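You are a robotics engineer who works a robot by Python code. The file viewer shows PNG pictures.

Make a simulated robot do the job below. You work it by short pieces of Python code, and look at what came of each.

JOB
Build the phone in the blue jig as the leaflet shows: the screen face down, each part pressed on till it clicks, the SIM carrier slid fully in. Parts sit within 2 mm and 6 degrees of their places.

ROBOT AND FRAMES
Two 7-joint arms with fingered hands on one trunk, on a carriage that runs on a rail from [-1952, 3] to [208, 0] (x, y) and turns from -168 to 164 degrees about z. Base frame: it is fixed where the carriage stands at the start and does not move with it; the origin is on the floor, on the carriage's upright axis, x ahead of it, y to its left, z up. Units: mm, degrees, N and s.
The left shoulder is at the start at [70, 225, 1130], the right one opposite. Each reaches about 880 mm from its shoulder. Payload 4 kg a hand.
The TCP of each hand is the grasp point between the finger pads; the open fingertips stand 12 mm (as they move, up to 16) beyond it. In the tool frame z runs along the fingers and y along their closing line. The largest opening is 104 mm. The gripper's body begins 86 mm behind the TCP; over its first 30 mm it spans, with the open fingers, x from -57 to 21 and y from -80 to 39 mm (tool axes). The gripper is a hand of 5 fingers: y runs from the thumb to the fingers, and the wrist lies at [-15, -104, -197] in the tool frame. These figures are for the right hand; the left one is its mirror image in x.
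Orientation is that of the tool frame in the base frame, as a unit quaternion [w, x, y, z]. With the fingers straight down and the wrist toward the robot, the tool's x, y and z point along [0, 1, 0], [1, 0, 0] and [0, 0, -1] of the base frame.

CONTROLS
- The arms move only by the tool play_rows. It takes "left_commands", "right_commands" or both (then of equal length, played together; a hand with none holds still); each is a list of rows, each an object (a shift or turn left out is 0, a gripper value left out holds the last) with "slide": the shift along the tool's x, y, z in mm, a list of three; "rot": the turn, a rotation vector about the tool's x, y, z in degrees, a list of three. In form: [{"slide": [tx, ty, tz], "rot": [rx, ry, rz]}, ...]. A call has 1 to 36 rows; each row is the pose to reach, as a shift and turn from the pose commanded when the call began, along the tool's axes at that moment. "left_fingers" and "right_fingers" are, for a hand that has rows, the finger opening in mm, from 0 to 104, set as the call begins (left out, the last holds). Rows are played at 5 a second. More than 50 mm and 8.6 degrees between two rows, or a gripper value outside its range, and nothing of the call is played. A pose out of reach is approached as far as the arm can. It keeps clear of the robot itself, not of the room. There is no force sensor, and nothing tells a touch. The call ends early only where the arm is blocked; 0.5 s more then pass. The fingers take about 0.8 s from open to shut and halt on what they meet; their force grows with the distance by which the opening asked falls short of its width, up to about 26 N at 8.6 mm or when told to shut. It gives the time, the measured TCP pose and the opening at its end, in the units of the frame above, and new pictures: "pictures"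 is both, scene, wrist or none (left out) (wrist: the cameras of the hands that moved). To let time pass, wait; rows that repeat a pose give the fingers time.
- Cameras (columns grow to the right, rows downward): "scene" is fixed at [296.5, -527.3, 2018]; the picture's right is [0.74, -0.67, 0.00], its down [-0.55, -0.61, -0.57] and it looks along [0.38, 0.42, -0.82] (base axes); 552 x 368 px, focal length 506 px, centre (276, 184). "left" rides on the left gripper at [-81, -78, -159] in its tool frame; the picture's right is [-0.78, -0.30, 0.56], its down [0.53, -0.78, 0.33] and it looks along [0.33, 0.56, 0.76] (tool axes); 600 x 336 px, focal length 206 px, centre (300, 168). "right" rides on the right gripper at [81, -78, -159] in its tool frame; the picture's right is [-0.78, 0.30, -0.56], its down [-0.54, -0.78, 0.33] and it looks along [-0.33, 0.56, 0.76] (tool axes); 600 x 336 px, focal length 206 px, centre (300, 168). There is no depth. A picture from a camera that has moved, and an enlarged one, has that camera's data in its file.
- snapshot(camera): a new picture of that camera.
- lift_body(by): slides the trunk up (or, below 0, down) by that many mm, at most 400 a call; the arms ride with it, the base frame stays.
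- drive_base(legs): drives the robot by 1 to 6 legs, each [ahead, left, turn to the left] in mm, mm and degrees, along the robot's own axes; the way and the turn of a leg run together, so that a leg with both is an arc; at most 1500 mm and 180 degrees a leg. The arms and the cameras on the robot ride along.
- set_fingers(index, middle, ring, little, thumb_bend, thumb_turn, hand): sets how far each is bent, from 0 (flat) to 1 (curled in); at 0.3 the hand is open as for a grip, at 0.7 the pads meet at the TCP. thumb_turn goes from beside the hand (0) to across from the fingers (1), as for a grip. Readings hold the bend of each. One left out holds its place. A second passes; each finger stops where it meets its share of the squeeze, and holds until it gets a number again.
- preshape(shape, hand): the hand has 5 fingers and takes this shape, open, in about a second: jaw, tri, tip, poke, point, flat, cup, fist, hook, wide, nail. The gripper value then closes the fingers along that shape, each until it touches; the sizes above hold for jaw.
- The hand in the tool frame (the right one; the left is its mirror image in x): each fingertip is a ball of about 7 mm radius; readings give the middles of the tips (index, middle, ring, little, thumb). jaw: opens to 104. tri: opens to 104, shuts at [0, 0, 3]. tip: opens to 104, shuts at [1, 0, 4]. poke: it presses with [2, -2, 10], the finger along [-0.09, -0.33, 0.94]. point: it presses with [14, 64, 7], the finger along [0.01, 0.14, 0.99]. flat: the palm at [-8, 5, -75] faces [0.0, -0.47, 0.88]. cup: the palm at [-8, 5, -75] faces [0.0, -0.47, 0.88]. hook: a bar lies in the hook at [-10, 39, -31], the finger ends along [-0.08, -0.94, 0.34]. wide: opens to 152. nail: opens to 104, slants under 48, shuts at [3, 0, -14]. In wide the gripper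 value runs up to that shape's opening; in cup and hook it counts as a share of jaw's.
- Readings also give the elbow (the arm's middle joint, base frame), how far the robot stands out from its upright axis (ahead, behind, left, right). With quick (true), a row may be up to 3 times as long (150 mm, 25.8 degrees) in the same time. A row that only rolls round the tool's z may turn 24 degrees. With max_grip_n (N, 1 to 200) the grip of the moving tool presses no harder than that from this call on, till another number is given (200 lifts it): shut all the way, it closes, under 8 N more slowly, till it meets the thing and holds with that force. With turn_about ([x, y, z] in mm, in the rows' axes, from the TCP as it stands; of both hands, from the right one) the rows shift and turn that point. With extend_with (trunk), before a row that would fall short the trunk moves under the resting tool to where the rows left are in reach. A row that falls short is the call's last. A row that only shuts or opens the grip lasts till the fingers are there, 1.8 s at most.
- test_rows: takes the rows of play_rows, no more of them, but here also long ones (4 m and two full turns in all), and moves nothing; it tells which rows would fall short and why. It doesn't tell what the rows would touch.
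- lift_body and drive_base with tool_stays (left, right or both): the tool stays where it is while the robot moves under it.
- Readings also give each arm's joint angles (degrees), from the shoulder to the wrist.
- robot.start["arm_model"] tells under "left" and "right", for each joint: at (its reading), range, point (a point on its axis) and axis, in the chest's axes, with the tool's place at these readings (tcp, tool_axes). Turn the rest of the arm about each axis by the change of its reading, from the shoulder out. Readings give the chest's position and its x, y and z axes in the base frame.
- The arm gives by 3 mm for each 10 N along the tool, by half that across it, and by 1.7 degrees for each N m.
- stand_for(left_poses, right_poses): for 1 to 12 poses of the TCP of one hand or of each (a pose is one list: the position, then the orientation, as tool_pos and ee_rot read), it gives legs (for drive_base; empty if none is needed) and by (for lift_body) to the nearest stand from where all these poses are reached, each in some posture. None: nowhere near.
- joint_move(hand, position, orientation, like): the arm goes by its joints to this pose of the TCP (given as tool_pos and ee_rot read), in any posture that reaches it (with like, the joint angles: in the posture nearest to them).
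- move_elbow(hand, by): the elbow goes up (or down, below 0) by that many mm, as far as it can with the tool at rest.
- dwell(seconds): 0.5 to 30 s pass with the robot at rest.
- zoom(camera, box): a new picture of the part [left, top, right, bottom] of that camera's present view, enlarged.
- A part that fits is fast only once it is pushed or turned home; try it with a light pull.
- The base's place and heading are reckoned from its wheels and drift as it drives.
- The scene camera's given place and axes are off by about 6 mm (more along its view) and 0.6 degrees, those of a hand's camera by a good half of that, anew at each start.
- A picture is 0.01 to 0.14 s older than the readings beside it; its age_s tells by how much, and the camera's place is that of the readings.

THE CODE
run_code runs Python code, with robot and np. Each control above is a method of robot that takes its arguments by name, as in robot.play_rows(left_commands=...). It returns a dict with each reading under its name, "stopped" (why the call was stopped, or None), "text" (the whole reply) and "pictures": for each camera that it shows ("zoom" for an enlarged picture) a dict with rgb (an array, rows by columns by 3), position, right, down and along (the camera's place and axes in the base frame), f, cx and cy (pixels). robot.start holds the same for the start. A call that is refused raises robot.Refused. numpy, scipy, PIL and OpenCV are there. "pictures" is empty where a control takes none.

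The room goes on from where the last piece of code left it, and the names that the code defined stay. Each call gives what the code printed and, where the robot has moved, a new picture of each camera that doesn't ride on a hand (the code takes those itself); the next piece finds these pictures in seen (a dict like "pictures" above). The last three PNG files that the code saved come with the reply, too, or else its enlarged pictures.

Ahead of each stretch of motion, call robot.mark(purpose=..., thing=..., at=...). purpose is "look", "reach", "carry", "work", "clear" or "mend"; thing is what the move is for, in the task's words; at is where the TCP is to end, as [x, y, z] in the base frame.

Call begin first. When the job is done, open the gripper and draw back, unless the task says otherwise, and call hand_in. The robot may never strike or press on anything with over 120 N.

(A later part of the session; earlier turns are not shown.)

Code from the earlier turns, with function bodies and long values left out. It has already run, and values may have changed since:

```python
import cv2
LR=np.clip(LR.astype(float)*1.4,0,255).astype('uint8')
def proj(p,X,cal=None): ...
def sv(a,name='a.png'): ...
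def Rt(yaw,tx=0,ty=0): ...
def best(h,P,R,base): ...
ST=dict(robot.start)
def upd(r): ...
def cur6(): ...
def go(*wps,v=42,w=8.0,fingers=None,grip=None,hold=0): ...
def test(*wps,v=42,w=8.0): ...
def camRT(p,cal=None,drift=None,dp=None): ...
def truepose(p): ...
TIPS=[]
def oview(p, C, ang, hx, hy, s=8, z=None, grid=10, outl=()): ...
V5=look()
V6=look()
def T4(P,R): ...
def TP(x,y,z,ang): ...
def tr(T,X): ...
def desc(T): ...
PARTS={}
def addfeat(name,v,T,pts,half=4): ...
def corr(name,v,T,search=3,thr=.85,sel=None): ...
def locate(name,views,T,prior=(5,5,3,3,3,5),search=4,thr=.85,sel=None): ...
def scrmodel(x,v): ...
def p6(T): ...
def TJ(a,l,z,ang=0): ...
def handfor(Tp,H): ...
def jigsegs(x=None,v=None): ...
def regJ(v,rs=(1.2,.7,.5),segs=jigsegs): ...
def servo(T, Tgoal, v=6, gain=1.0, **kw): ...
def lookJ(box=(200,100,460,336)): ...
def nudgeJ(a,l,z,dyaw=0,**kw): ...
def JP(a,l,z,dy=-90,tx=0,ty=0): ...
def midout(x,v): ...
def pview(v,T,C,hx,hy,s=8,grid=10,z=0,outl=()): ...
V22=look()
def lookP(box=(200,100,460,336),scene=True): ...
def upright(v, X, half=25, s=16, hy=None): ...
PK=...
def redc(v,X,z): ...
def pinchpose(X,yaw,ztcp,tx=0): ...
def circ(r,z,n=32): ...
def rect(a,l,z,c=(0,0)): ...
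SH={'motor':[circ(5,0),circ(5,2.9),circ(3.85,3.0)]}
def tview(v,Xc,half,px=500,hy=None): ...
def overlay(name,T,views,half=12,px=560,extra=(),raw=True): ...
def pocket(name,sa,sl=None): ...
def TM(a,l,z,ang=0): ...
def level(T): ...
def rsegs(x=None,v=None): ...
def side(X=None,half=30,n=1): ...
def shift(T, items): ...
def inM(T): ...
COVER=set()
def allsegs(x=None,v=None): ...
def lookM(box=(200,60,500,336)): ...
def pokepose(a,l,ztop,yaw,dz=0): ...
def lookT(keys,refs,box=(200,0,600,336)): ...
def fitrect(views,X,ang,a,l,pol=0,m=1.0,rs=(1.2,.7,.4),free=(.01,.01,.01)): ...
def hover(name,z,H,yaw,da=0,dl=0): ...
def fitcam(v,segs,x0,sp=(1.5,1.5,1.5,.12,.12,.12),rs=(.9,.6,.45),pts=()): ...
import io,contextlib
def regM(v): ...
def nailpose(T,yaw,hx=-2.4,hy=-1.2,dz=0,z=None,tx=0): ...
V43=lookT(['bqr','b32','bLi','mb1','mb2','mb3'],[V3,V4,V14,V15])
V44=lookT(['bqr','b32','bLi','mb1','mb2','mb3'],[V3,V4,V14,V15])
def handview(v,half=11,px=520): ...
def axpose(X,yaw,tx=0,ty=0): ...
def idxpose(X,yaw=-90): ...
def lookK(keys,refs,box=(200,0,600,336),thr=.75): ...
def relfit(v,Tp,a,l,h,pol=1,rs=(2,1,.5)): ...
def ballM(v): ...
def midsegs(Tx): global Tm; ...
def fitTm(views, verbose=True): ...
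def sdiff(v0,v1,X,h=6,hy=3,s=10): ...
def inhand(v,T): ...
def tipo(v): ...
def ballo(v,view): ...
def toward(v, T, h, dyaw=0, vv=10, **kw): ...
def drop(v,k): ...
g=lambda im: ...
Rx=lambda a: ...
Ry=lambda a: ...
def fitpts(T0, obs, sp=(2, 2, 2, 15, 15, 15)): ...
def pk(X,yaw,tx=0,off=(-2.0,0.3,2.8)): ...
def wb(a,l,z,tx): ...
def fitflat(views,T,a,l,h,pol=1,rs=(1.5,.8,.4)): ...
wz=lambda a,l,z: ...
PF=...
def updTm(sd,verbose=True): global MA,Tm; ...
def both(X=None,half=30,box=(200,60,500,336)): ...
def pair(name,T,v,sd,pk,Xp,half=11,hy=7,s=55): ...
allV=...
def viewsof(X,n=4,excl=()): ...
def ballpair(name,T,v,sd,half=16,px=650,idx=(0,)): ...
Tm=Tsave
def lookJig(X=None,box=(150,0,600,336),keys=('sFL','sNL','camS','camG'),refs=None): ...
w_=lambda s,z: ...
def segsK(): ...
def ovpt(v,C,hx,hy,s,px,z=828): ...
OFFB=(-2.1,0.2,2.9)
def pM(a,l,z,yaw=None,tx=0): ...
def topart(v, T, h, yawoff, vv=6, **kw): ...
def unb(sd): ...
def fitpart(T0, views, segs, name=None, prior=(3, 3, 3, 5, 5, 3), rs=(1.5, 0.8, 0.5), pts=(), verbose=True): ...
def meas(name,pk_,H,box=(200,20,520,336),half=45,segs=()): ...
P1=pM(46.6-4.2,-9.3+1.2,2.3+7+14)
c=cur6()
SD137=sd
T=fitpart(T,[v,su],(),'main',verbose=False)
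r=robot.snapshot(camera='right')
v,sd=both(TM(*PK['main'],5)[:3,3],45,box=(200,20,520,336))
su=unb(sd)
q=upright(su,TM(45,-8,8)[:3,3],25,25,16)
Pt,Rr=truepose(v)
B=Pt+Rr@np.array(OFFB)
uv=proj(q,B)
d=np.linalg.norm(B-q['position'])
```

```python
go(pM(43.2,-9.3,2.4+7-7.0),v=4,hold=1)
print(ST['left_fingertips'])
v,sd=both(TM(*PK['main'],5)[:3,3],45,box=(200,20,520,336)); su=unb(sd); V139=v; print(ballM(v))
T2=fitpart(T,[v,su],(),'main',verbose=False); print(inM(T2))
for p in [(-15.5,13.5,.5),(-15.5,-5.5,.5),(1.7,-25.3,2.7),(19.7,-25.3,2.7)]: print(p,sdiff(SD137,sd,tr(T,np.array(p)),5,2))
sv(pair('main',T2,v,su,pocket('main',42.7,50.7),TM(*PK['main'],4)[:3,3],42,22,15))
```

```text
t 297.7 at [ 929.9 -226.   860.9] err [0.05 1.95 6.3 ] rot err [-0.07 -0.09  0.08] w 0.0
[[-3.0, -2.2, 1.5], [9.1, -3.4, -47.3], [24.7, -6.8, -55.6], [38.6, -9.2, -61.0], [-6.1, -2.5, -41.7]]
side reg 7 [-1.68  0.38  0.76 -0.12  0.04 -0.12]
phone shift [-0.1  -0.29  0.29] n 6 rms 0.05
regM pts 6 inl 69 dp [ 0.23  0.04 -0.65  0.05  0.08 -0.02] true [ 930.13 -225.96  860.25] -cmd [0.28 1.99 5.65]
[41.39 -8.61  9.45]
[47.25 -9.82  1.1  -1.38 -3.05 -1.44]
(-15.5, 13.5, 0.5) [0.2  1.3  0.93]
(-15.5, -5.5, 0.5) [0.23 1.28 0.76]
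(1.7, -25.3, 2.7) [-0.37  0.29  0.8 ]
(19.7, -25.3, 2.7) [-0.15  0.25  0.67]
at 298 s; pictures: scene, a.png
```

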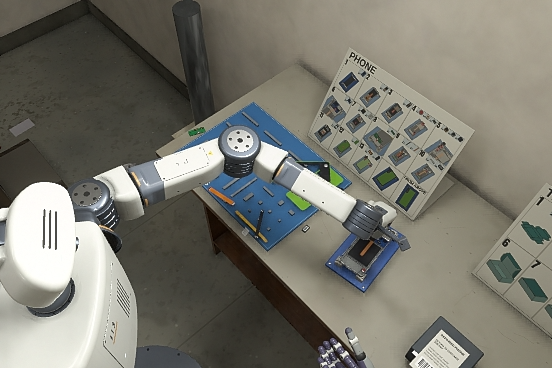

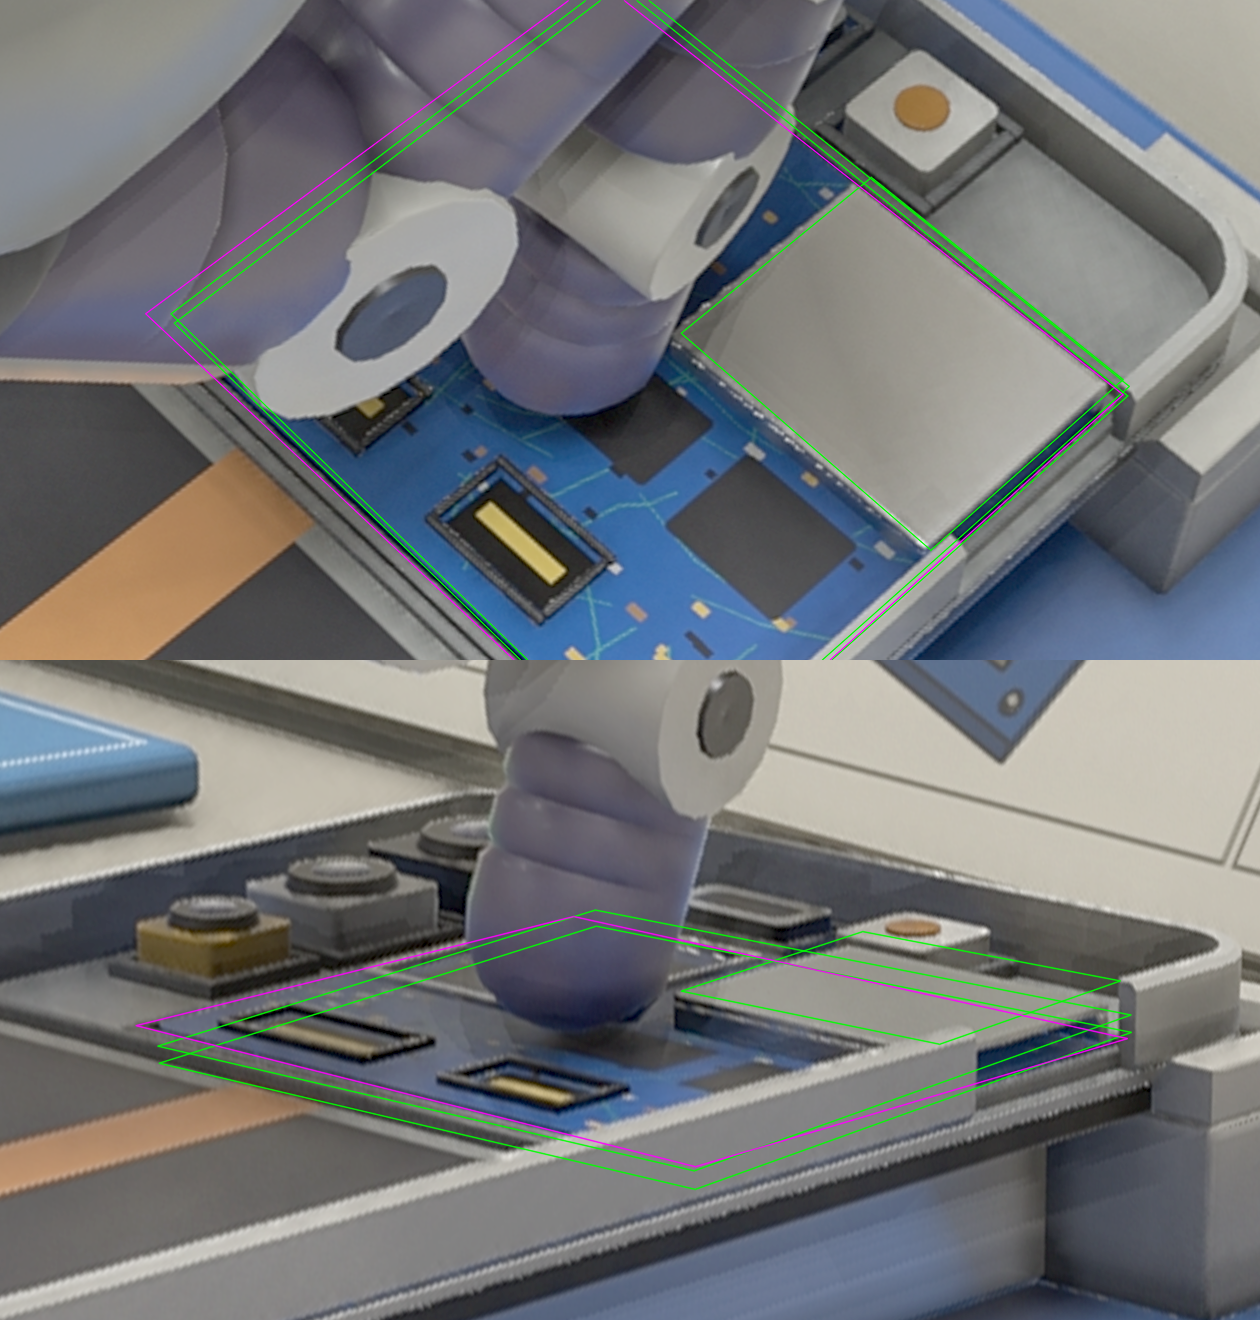

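```python
SD139=sd
def cmp2(v0,v1,X,half,hy,s):
    return g(np.vstack([upright(v0,X,half,s,hy)['rgb'],upright(v1,X,half,s,hy)['rgb']]))
im=cmp2(SD137,sd,tr(T,np.array([8,-12,1.])),22,8,32)
for y in range(0,im.shape[0]//2,64):
    im[y,::8]=(255,0,0); im[y+im.shape[0]//2,::8]=(255,0,0)
sv(im)
for p,h,hy in [((19.7,-8,2.7),4,1.5),((19.7,-22,2.7),2.5,1.5),((1.7,-4,2.7),2,2),((18.9,10,1),3,1.2),((-21,25,0),3,1.5),((-21,-10,0),4,1.2)]: print(p,sdiff(SD137,sd,tr(T,np.array(p,float)),h,hy))
```

```text
(19.7, -8, 2.7) [-0.24  0.14  0.78]
(19.7, -22, 2.7) [0.63 1.06 0.93]
(1.7, -4, 2.7) [0.13 1.22 0.96]
(18.9, 10, 1) None
(-21, 25, 0) [-0.56  0.08  0.7 ]
(-21, -10, 0) None
at 298 s; pictures: a.png
```

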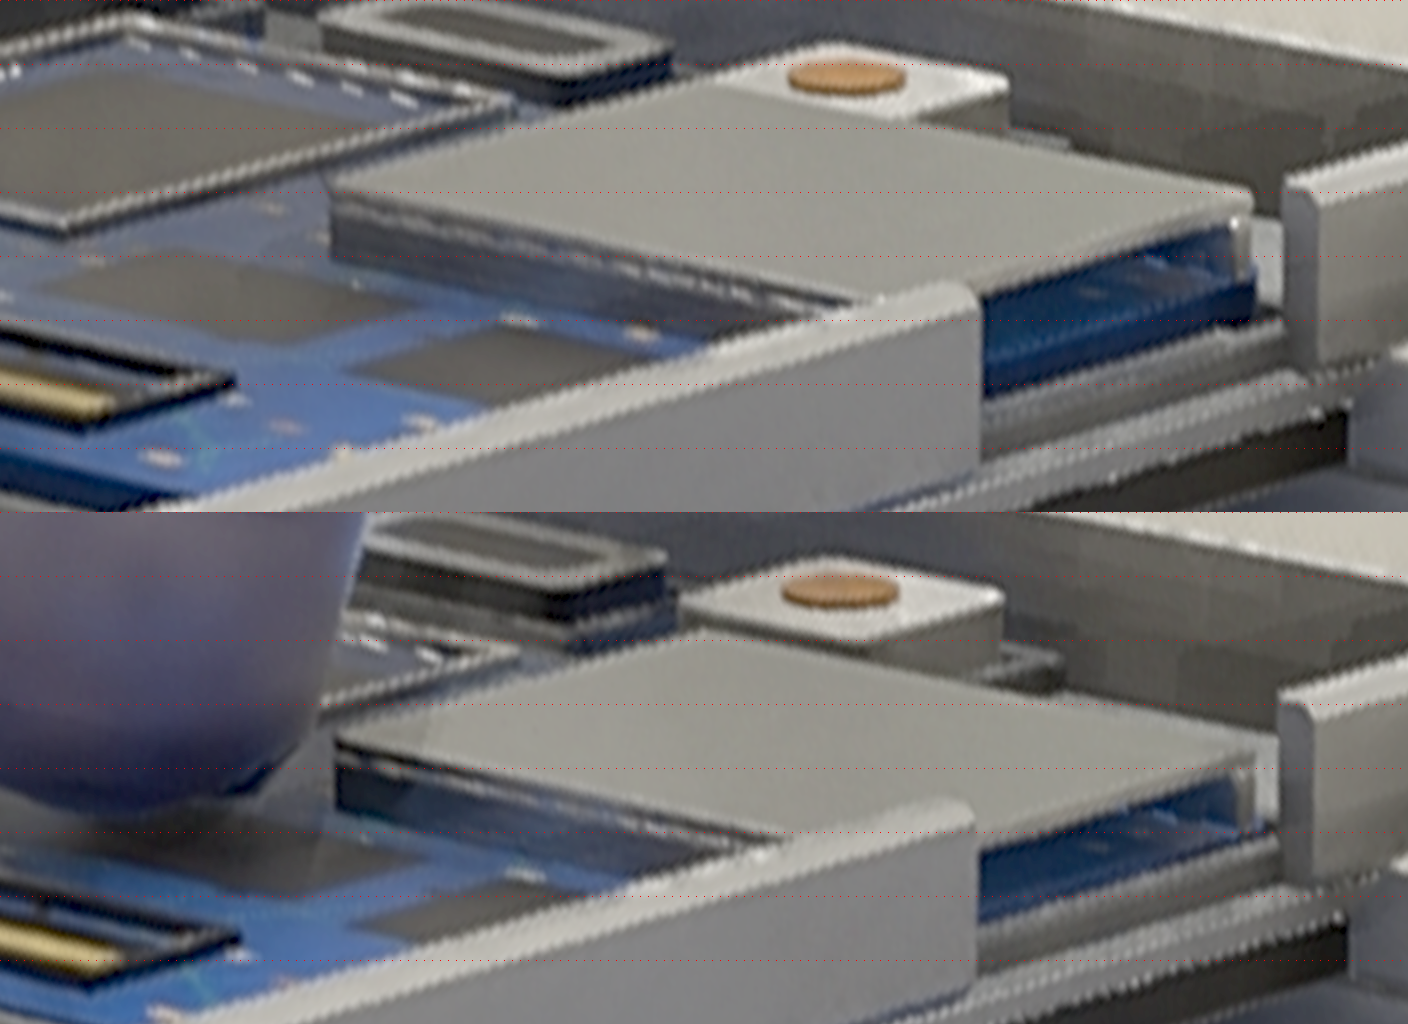

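```python
robot.mark(purpose='clear',thing='mainboard',at=[float(x) for x in pM(43.2,-9.3,34)[:3]])
go(pM(43.2,-9.3,34),v=12)
v,sd=both(TM(*PK['main'],5)[:3,3],45,box=(200,20,520,336)); su=unb(sd); V140=v; SD140=sd
T2=fitpart(TM(46.6,-9.3,1.2),[v,su],(),'main',verbose=False); print(inM(T2))
for p,h,hy in [((-15.5,13.5,.5),5,2),((-15.5,-5.5,.5),5,2),((19.7,-22,2.7),2.5,1.5),((1.7,-4,2.7),2,2),((-2,6,1),3,1.2),((18.9,20,1),3,1.2)]: print(p,sdiff(SD137,sd,tr(T,np.array(p,float)),h,hy))
sv(pair('main',T2,v,su,pocket('main',42.7,50.7),TM(*PK['main'],4)[:3,3],42,22,15))
L=LR['rgb'] if isinstance(LR,dict) else LR
print(type(LR)); sv(np.array(L)[550:1700] if not isinstance(L,list) else L[0][550:1700],'b.png')
```

```text
t 298.9 at [ 928.3 -226.5  884.4] err [-1.54  1.11 -1.8 ] rot err [-0.1   0.24  0.08] w 0.0
side reg 7 [-0.67 -0.05  0.11 -0.09  0.1  -0.1 ]
phone shift [-0.2  -0.43  0.24] n 6 rms 0.03
regM pts 7 inl 75 dp [ 0.73 -0.24  0.36  0.06  0.12 -0.07] true [ 929.03 -226.74  884.76] -cmd [-0.81  0.87 -1.44]
[46.78 -9.48  1.16  0.33 -0.12  0.3 ]
(-15.5, 13.5, 0.5) [0.09 1.22 0.93]
(-15.5, -5.5, 0.5) [0.1  1.22 0.92]
(19.7, -22, 2.7) [0.58 0.97 0.92]
(1.7, -4, 2.7) [0.13 1.21 0.98]
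(-2, 6, 1) [0.19 1.23 0.96]
(18.9, 20, 1) [1.61 1.42 0.6 ]
<class 'numpy.ndarray'>
at 299 s; pictures: scene, a.png
```

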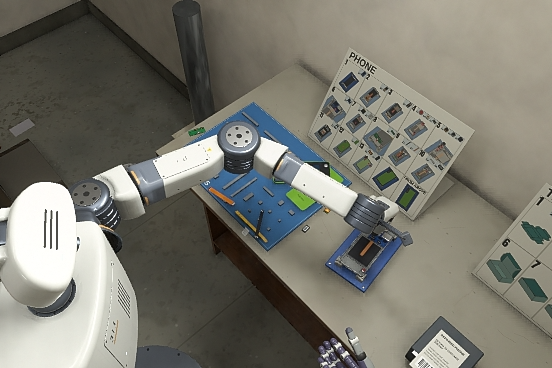

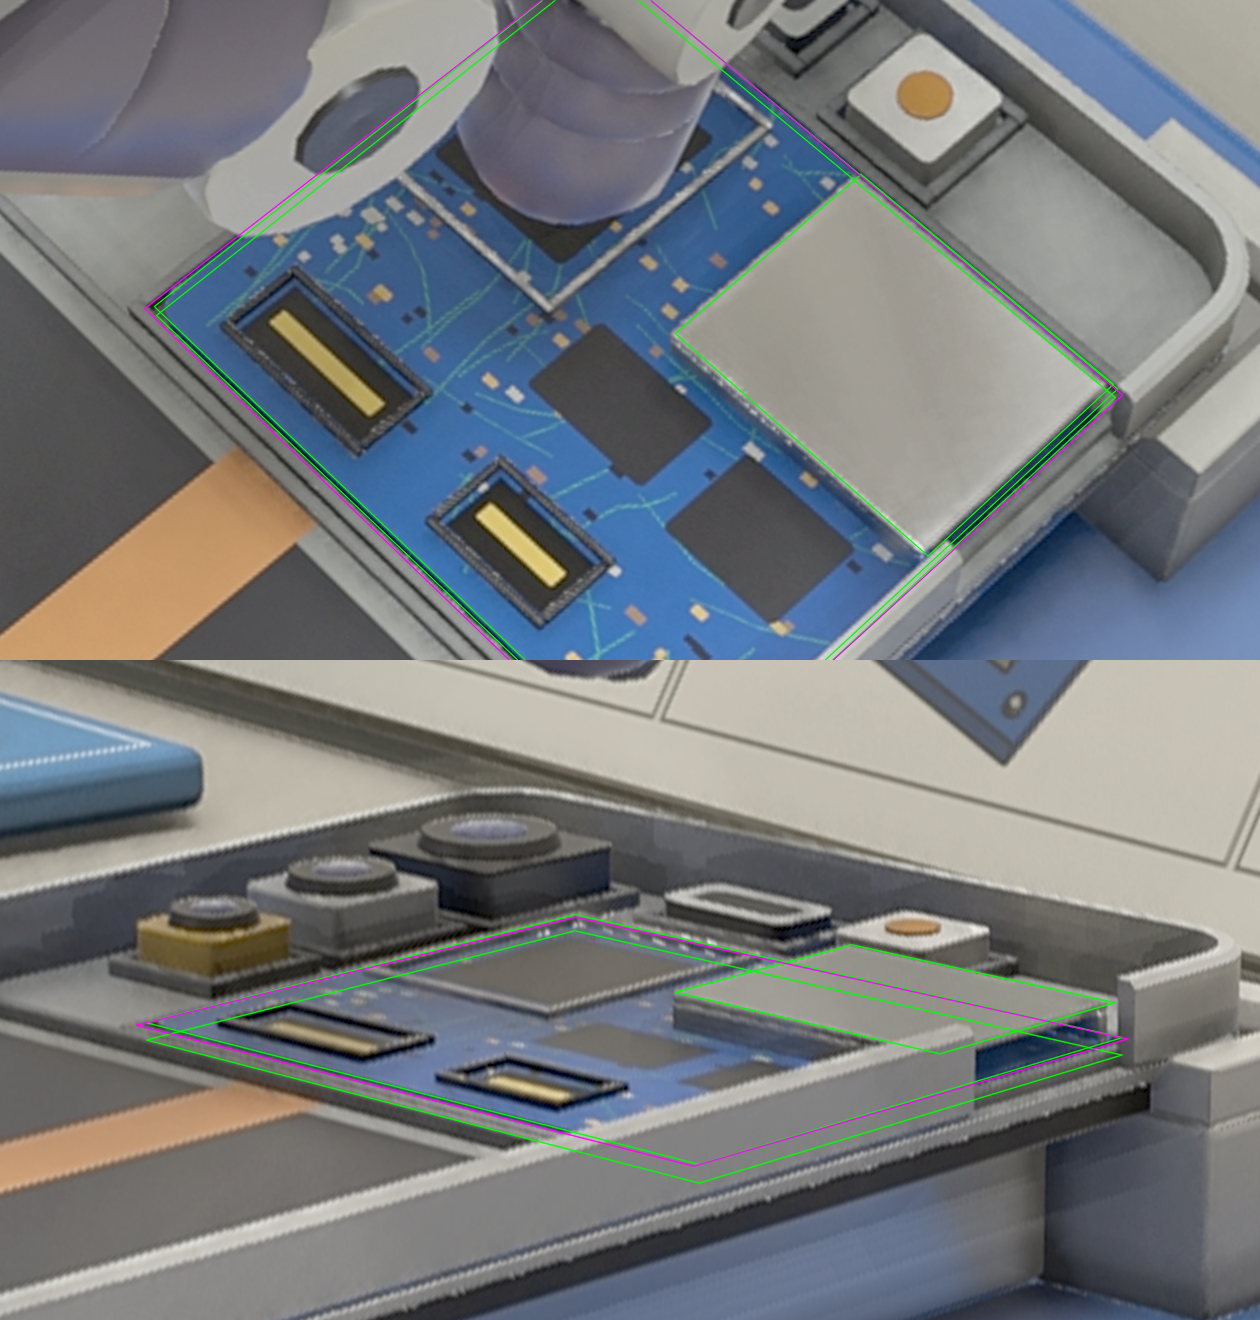

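```python
BM=np.linalg.inv(Tm)@T2; print(COVER); print(PF)
sv(LR[560:1130],'a.png'); sv(LR[1100:1700],'c.png')
```

```text
set()
[(49, -37, 4), (-81, 6, 3.5), (-81, -6, 3.5), (-79, 33, 5), (-62, -31, 4), (-30, 0, 0), (-52, 32, 1), (22, 31, 1), (41, 22, 1), (22, -22, 1), (70, 31, 1)]
at 299 s; pictures: none, as the robot has not moved
```

View a.png

```text
The path a.png is not an absolute path, it should start with `/`. Maybe you meant /a.png?
```

```python
import os; print(os.getcwd(), LR.shape, LR.dtype)
sv(LR[::2,::2].copy(),'l1.png')
```

```text
/workdir/runs/start0 (1700, 2400, 3) uint8
at 299 s; pictures: l1.png
```

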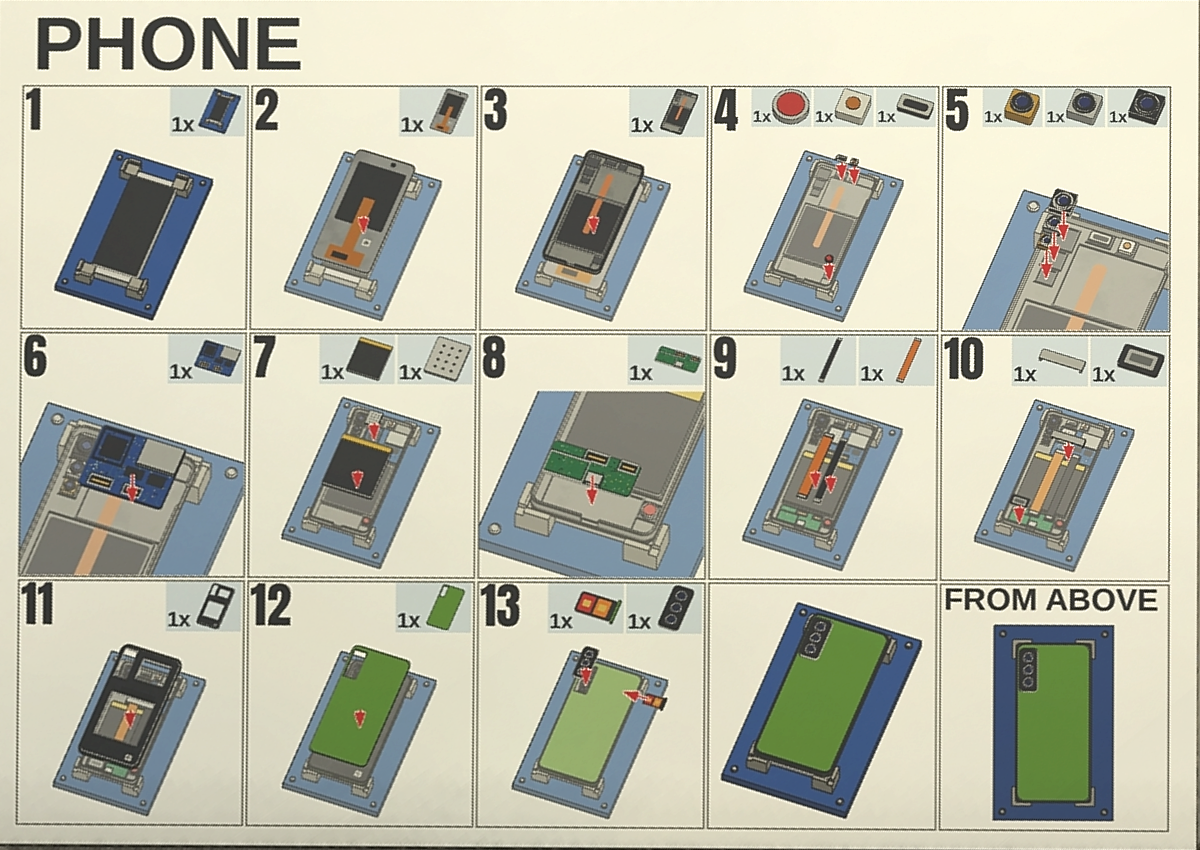

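```python
COVER.add('main')
sv(cv2.resize(LR[660:1150,490:1420],None,fx=1.6,fy=1.6,interpolation=cv2.INTER_CUBIC),'l2.png')
```

```text
at 299 s; pictures: l2.png
```

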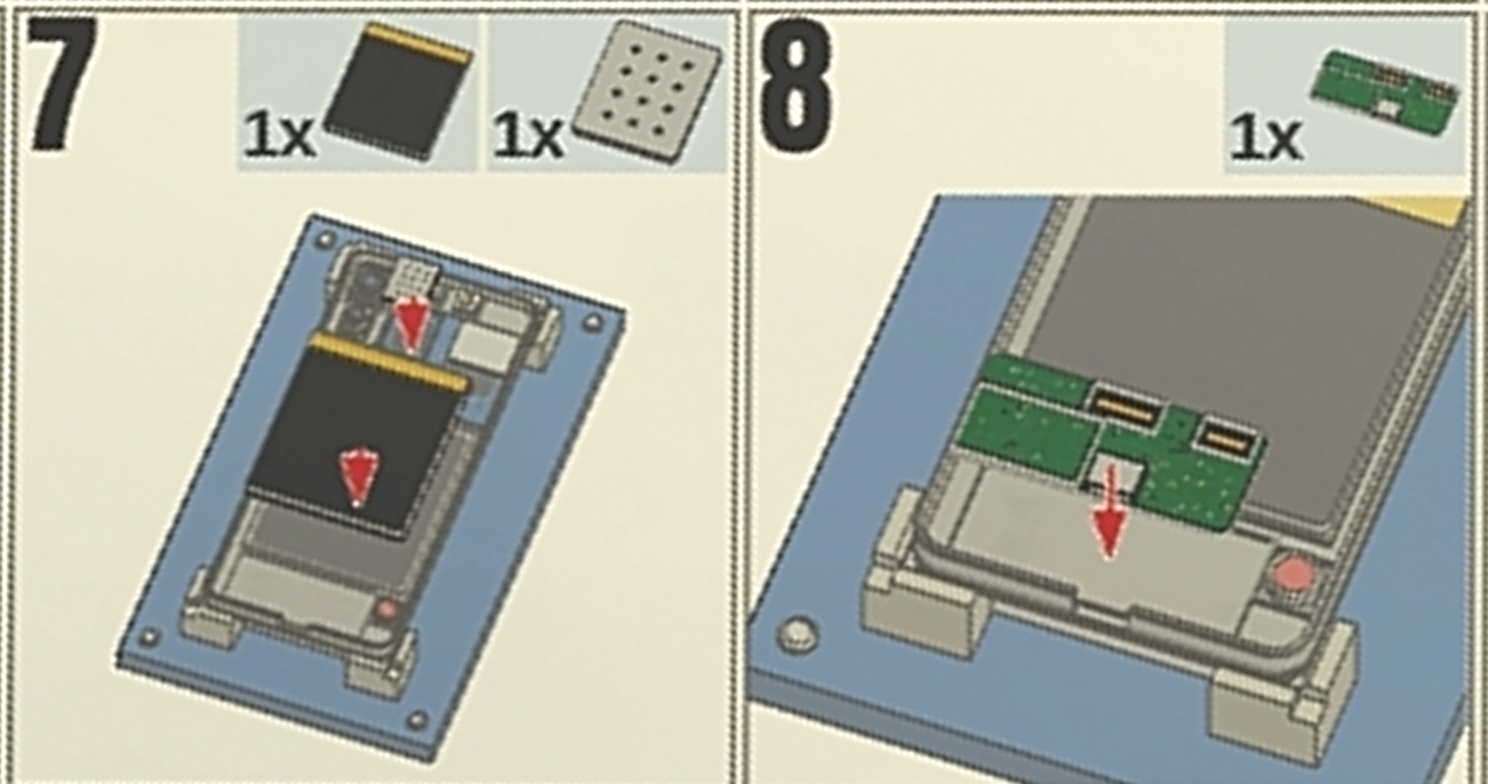

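```python
for k,v_ in list(globals().items()):
    if isinstance(v_,dict) and 'rgb' in v_ and 'cam' in v_ and k[0] in 'VMR' and k not in allV: allV[k]=v_
kb=viewsof([790,292,840],8); ks=viewsof([685,33,825],10); print(kb,ks)
for k in kb+ks: print(k,camRT(allV[k])[1],allV[k]['f'])
sv(g(np.vstack([np.hstack([tview(allV[k],np.array([790,292,838.]),70,480)['rgb'] for k in kb[i:i+3]]) for i in(0,3)])),'b1.png')
sv(g(np.vstack([np.hstack([tview(allV[k],np.array([685,33,825.]),24,480)['rgb'] for k in ks[i:i+3]]) for i in(0,3)])),'b2.png')
```

```text
['V22', 'V21', 'V5', 'V4', 'V6', 'V44', 'V43', 'V3'] ['V112', 'V111', 'V110', 'V117', 'V118', 'V116', 'V119', 'V115', 'V113', 'V114']
V22 [ 849.94  293.04 1016.4 ] 1237.1999999999998
V21 [ 850.45  294.12 1015.52] 1237.1999999999998
V5 [ 850.09  354.73 1001.71] 1237.1999999999998
V4 [ 849.57  349.6  1029.67] 1237.1999999999998
V6 [ 851.72  353.75 1041.99] 1237.1999999999998
V44 [790.95 379.38 975.05] 1237.1999999999998
V43 [789.08 379.47 981.33] 1237.1999999999998
V3 [ 830.58  355.12 1080.54] 1237.1999999999998
V112 [599.85  66.03 954.28] 1237.1999999999998
V111 [598.12  80.13 957.52] 1237.1999999999998
V110 [598.59  80.91 965.72] 1237.1999999999998
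V117 [589.85  14.24 969.54] 1237.1999999999998
V118 [588.6   14.55 969.46] 1237.1999999999998
V116 [589.81  14.29 978.43] 1237.1999999999998
V119 [587.86  12.   981.43] 1237.1999999999998
V115 [ 603.2     3.61 1013.79] 1237.1999999999998
V113 [ 596.5   -25.29 1011.29] 1237.1999999999998
V114 [ 582.8   -14.29 1009.39] 1237.1999999999998
at 299 s; pictures: b1.png, b2.png
```

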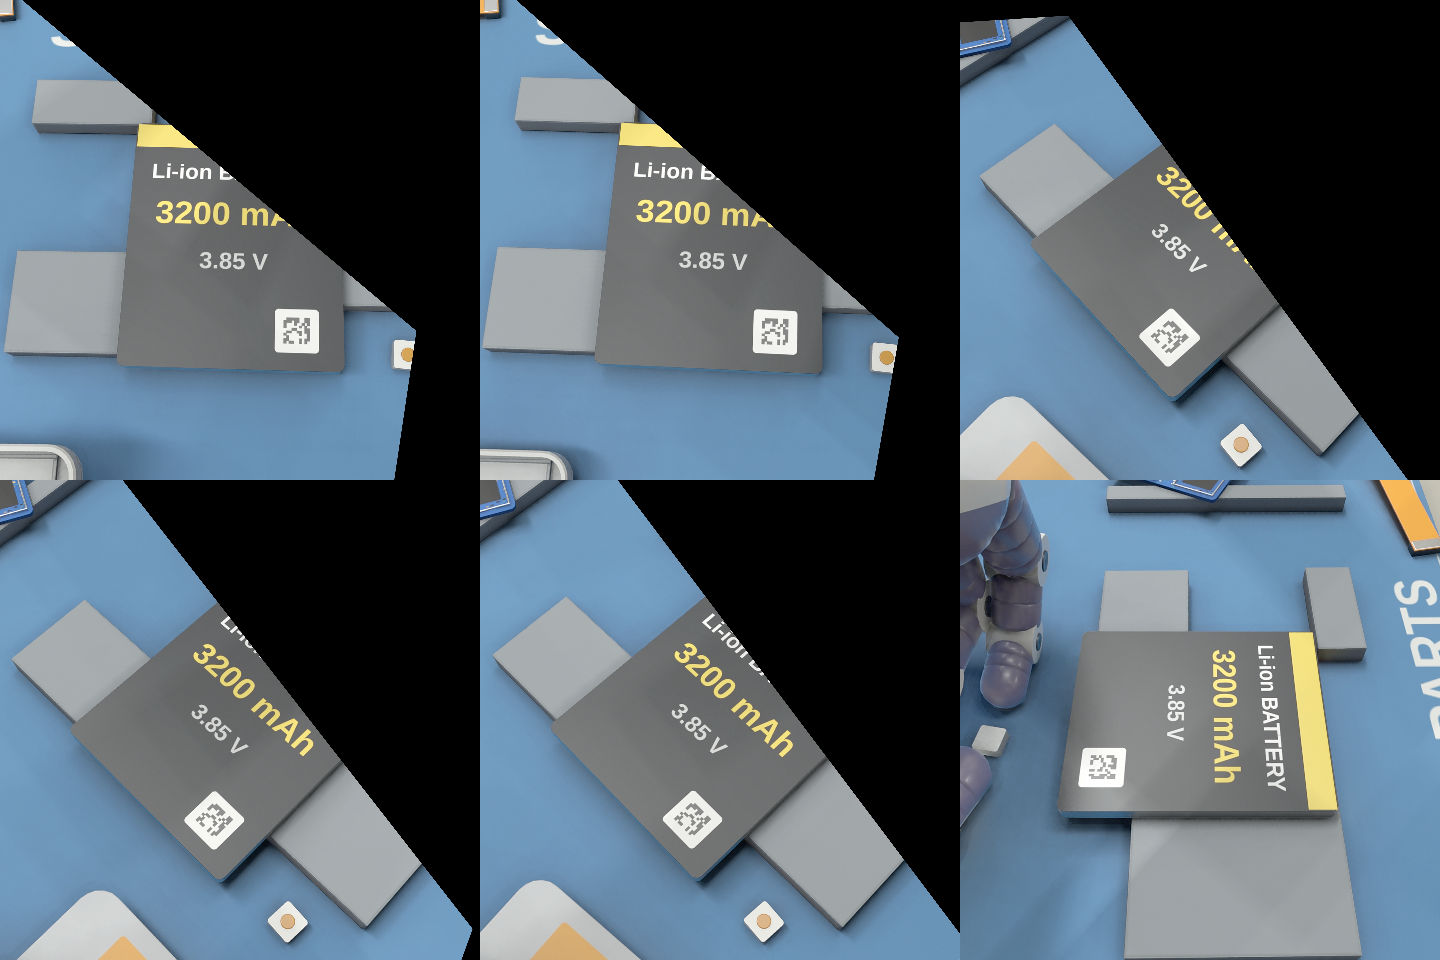

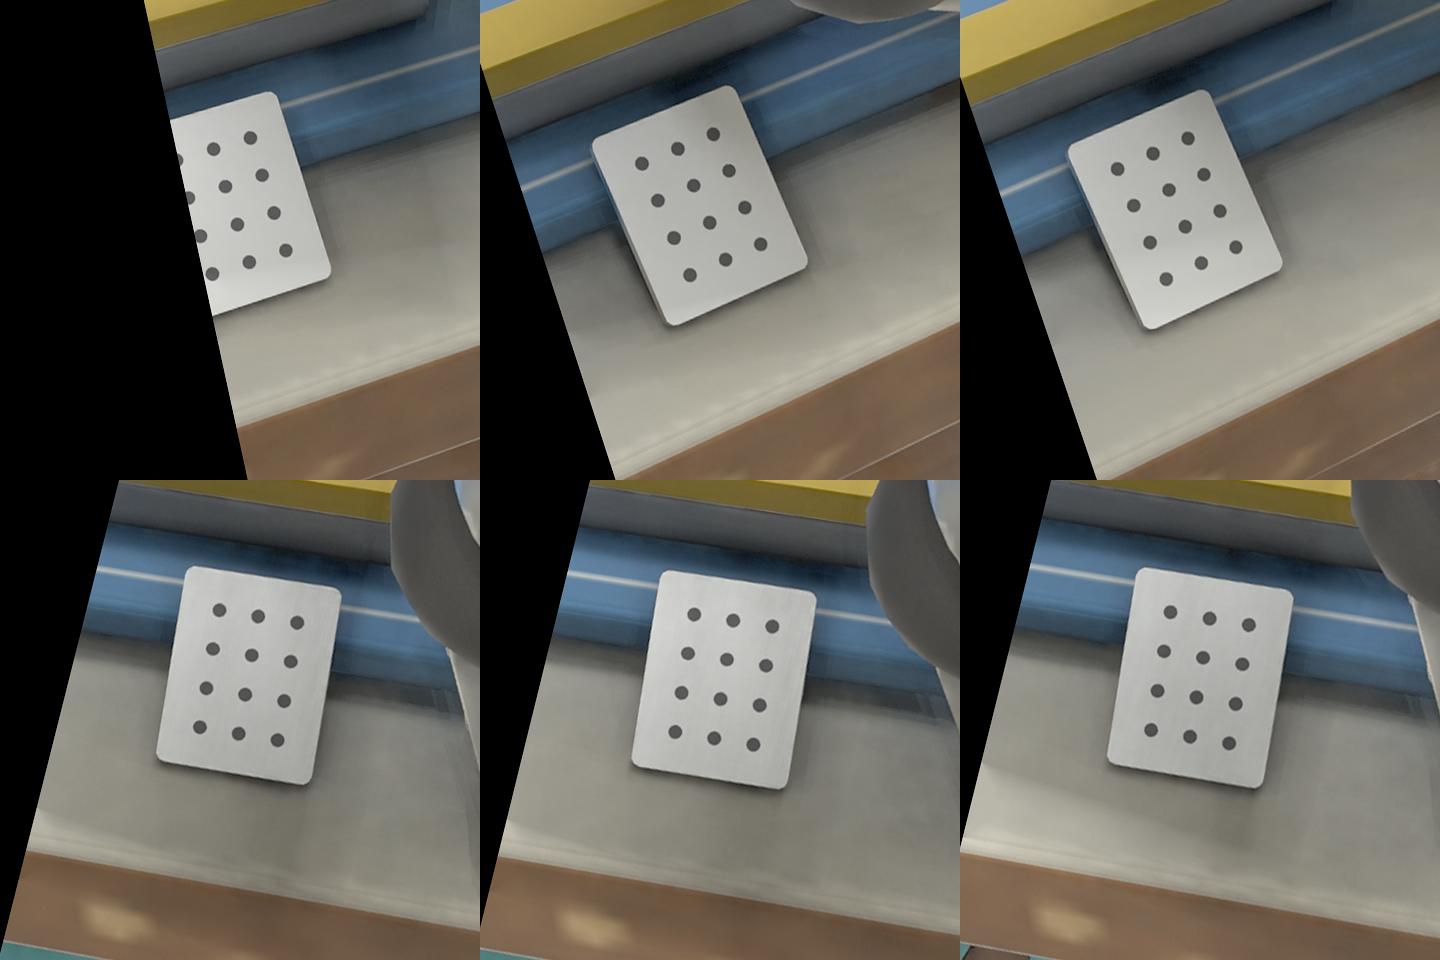

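```python
for yaw in(-180,-150,-120,-90,60,75,90,105,120,150,180): print(yaw,best('left',np.array([790,292,830.]),Rt(yaw),(198,-36.2,1130)))
seenw=set()
for s_,w_,t_ in TIPS:
    if s_=='nail' and w_>40 and round(w_) not in seenw: seenw.add(round(w_)); print(w_,t_.tolist())
print(ST["left joints allow a turn about the tool's z of"], ST['left_joint angles'], ST['chest position'])
```

```text
-180 (535, 27, array([  97.,   17.,  115.,   79., -132.,  -88.,  131.]), array([ 714.,   47., 1159.]))
-150 (546, 27, array([ -14.,  100.,  -19.,   76.,  136.,  -88., -141.]), array([ 611.,  392., 1179.]))
-120 (533, 30, array([  93.,  100., -110.,   80.,  128.,  -85., -112.]), array([ 555.,  437., 1121.]))
-90 (501, 34, array([  90.,  109., -108.,   88.,  130.,  -67.,  -89.]), array([ 506.,  459., 1124.]))
60 (359, 23, array([ 63., 103., -87., 121.,  50., -86., 124.]), array([ 546.,  441., 1157.]))
75 (379, 27, array([ 14., 103., -44., 117.,  62., -85., 141.]), array([ 583.,  411., 1197.]))
90 (404, 22, array([ -1., 102., -28., 112.,  71., -90., 150.]), array([ 600.,  399., 1191.]))
105 (430, 22, array([ 105.,    0.,  122.,  106., -142.,  -34.,   75.]), array([ 665.,  -40., 1208.]))
120 (457, 23, array([  98.,   -0.,  116.,  100., -136.,  -51.,   83.]), array([ 670.,  -46., 1169.]))
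150 (504, 29, array([  91.,    6.,  109.,   88., -130.,  -77.,  104.]), array([ 690.,  -15., 1129.]))
180 (535, 27, array([  97.,   17.,  115.,   79., -132.,  -88.,  131.]), array([ 714.,   47., 1159.]))
52.4 [[-0.8, 25.0, -12.8], [9.4, -3.5, -46.8], [1.2, -46.1, 1.3]]
43.4 [[-0.4, 28.9, -13.8], [9.5, -4.3, -47.6], [-0.9, -28.9, -15.0]]
43.7 [[-0.4, 28.9, -13.8], [9.5, -4.3, -47.6], [-0.9, -28.9, -15.0]]
41.0 [[-1.9, 28.3, -12.7], [8.4, -3.2, -47.5], [-1.5, -29.1, -14.5]]
[120.0, -50.0] [87.6, 27.9, -96.0, 66.2, 53.8, -80.3, 89.3] [197.6, 0.2, 1140.1]
at 299 s; pictures: none, as the robot has not moved
```

```python
print(SH['main'])
vs=[allV[k] for k in('V22','V5','V44','V43','V6')]
sv(g(np.hstack([oview(v_,[790,292,839.7],180,60,50,7) for v_ in(V22,V44)])),'b1.png')
test([900,-150,920,20],[830,150,930,70],[790,292,880,90],[790,292,831,90],v=45)
```

```text
[array([[ 21.,  25.,   0.],
       [-21.,  25.,   0.],
       [-21., -25.,   0.],
       [ 21., -25.,   0.]]), array([[ 21. ,  25. ,  -1.2],
       [-21. ,  25. ,  -1.2],
       [-21. , -25. ,  -1.2],
       [ 21. , -25. ,  -1.2]]), array([[ 19.7,  -2.3,   2.7],
       [  1.7,  -2.3,   2.7],
       [  1.7, -25.3,   2.7],
       [ 19.7, -25.3,   2.7]])]
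every row is in reach
left fingertips at the last pose, as now bent (base frame): [[792.0, 294.0, 828.0], [780.0, 289.0, 878.0], [764.0, 286.0, 887.0], [751.0, 284.0, 892.0], [795.0, 290.0, 872.0]]
at 299 s; pictures: scene, b1.png
```

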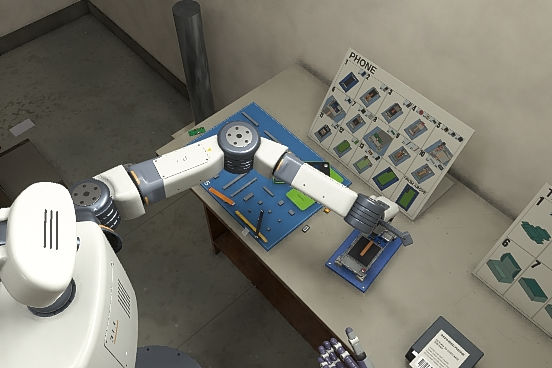

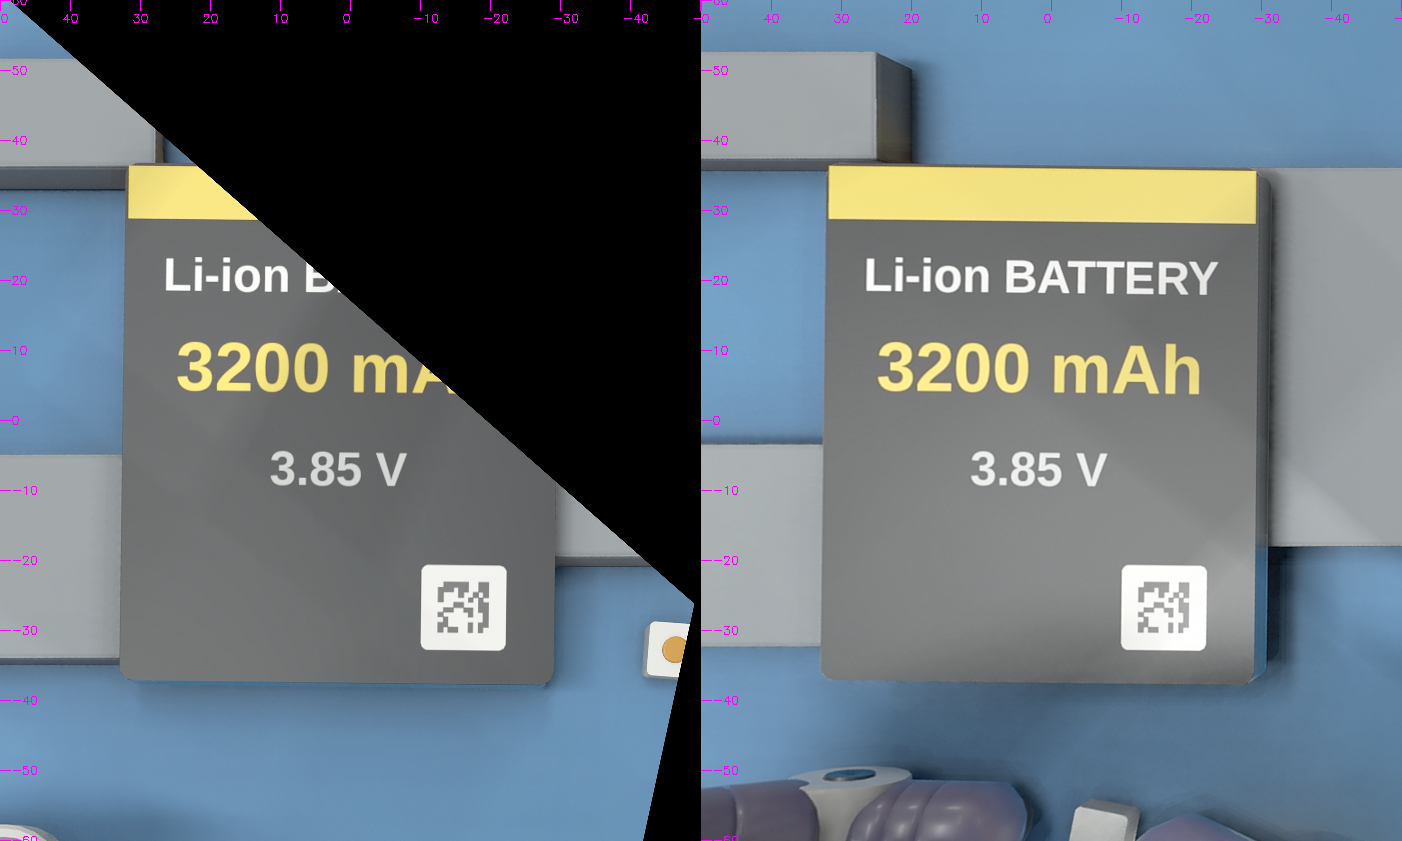

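```python
x=fitrect([V22,V44,V43,V5],[790.3,290.3,839.7],179.2,73.7,62,0,m=3,rs=(1.0,.6,.4),free=(1,1,1))
TB=TP(x[0],x[1],x[5],x[2]); BA,BL=x[3],x[4]
SH['batt']=[rect(BA,BL,0),rect(BA,BL,-4.2)]
PARTS['batt']=[]
addfeat('batt',V44,TB,[(21,23),(21,14),(21,4),(21,-6),(21,-14),(21,-22),(8,21),(8,11),(8,2),(8,-8),(8,-19),(-7,7),(-7,-6),(-23,-14),(-23,-21),(-30,-14),(-30,-21)],4.5)
TB=locate('batt',[V22,V5,V44,V43,V6],TB)
sv(g(overlay('batt',TB,[V22,V44],48,700,raw=False)),'b1.png')
ks=viewsof(TM(-15,0,1)[:3,3],40); print(ks)
```

```text
fit [790.72 290.41 179.36  73.45  61.86 839.76] n 767 inl 0.99 mad 0.03
batt n [12, 8, 17, 17, 13] rms 0.08 mm [790.73 290.45 839.78 179.37  -0.09  -0.07] sd [0.01 0.01 0.03 0.11 0.09 0.02]
['V48', 'V57', 'V56', 'V97', 'V96', 'V95', 'V55', 'V94', 'V28', 'V59', 'V62', 'V41', 'V61', 'V87', 'V83', 'V86', 'V85', 'V84', 'V89', 'V58', 'V132', 'V133', 'V134', 'V136', 'V135', 'V60', 'V131', 'V74', 'V69', 'V71', 'V130', 'V81', 'V79', 'V80', 'V90', 'V139', 'V73', 'V63', 'V82', 'V75']
at 299 s; pictures: b1.png
```

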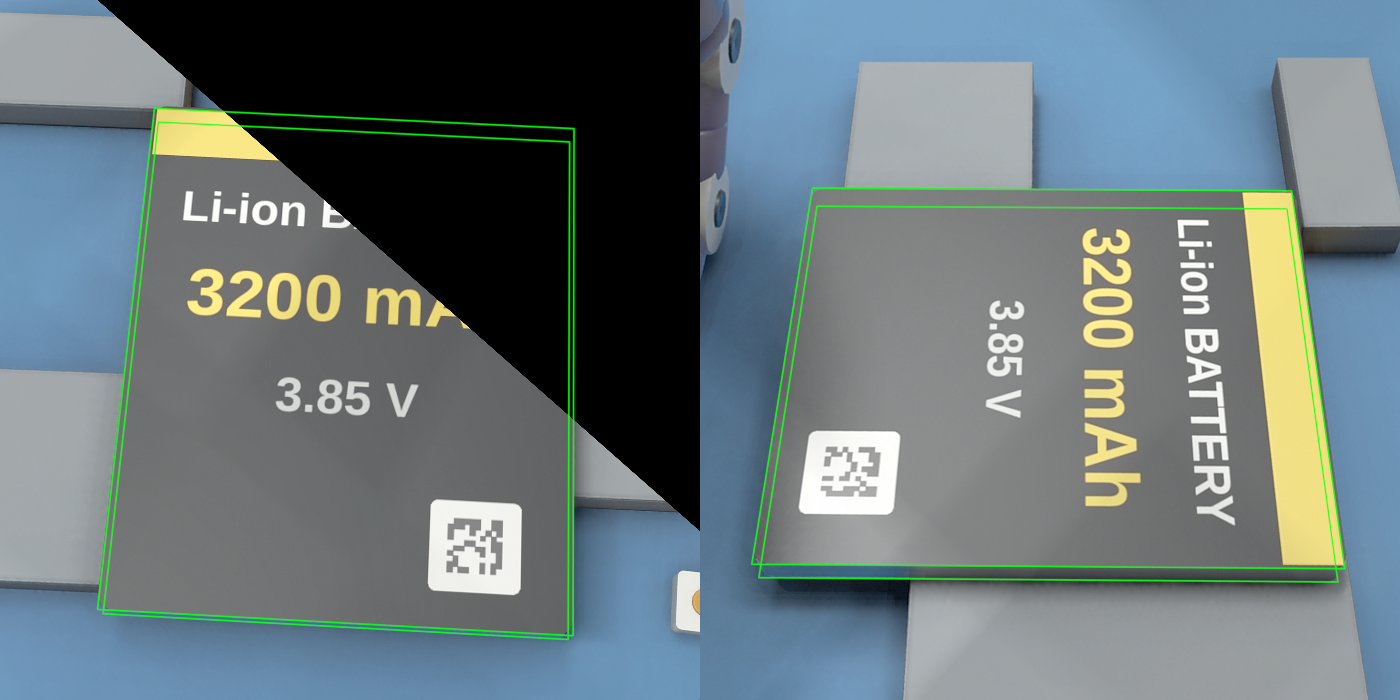

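```python
def Tmof(v):
    with contextlib.redirect_stdout(io.StringIO()): T_=locate('mid',[v],Tm,prior=(2,2,.02,.02,.02,1),search=2.5,thr=.85)
    return T_
ims=[]
for k in('V48','V57','V95','V28'):
    v_=allV[k]; T_=Tmof(v_); print(k,camRT(v_)[1],inM(T_))
    im=g(oview(v_,tr(T_,[-15,0,1.2]),desc(T_)[3],48,42,8)); ims.append(im)
sv(np.hstack(ims[:2]),'b1.png'); sv(np.hstack(ims[2:]),'b2.png')
```

```text
V48 [591.04 -75.5  811.57] [ 0.  0.  0. -0.  0.  0.]
V57 [ 869.87 -176.05 1000.44] [ 0.8   0.24 -0.01 -0.37 -0.    0.  ]
V95 [ 873.52 -285.87 1000.86] [ 0.04  0.03 -0.   -0.06  0.    0.  ]
V28 [ 793.46 -149.95 1004.22] [ 0.88 -0.01  0.   -0.1  -0.    0.  ]
at 299 s; pictures: b1.png, b2.png
```

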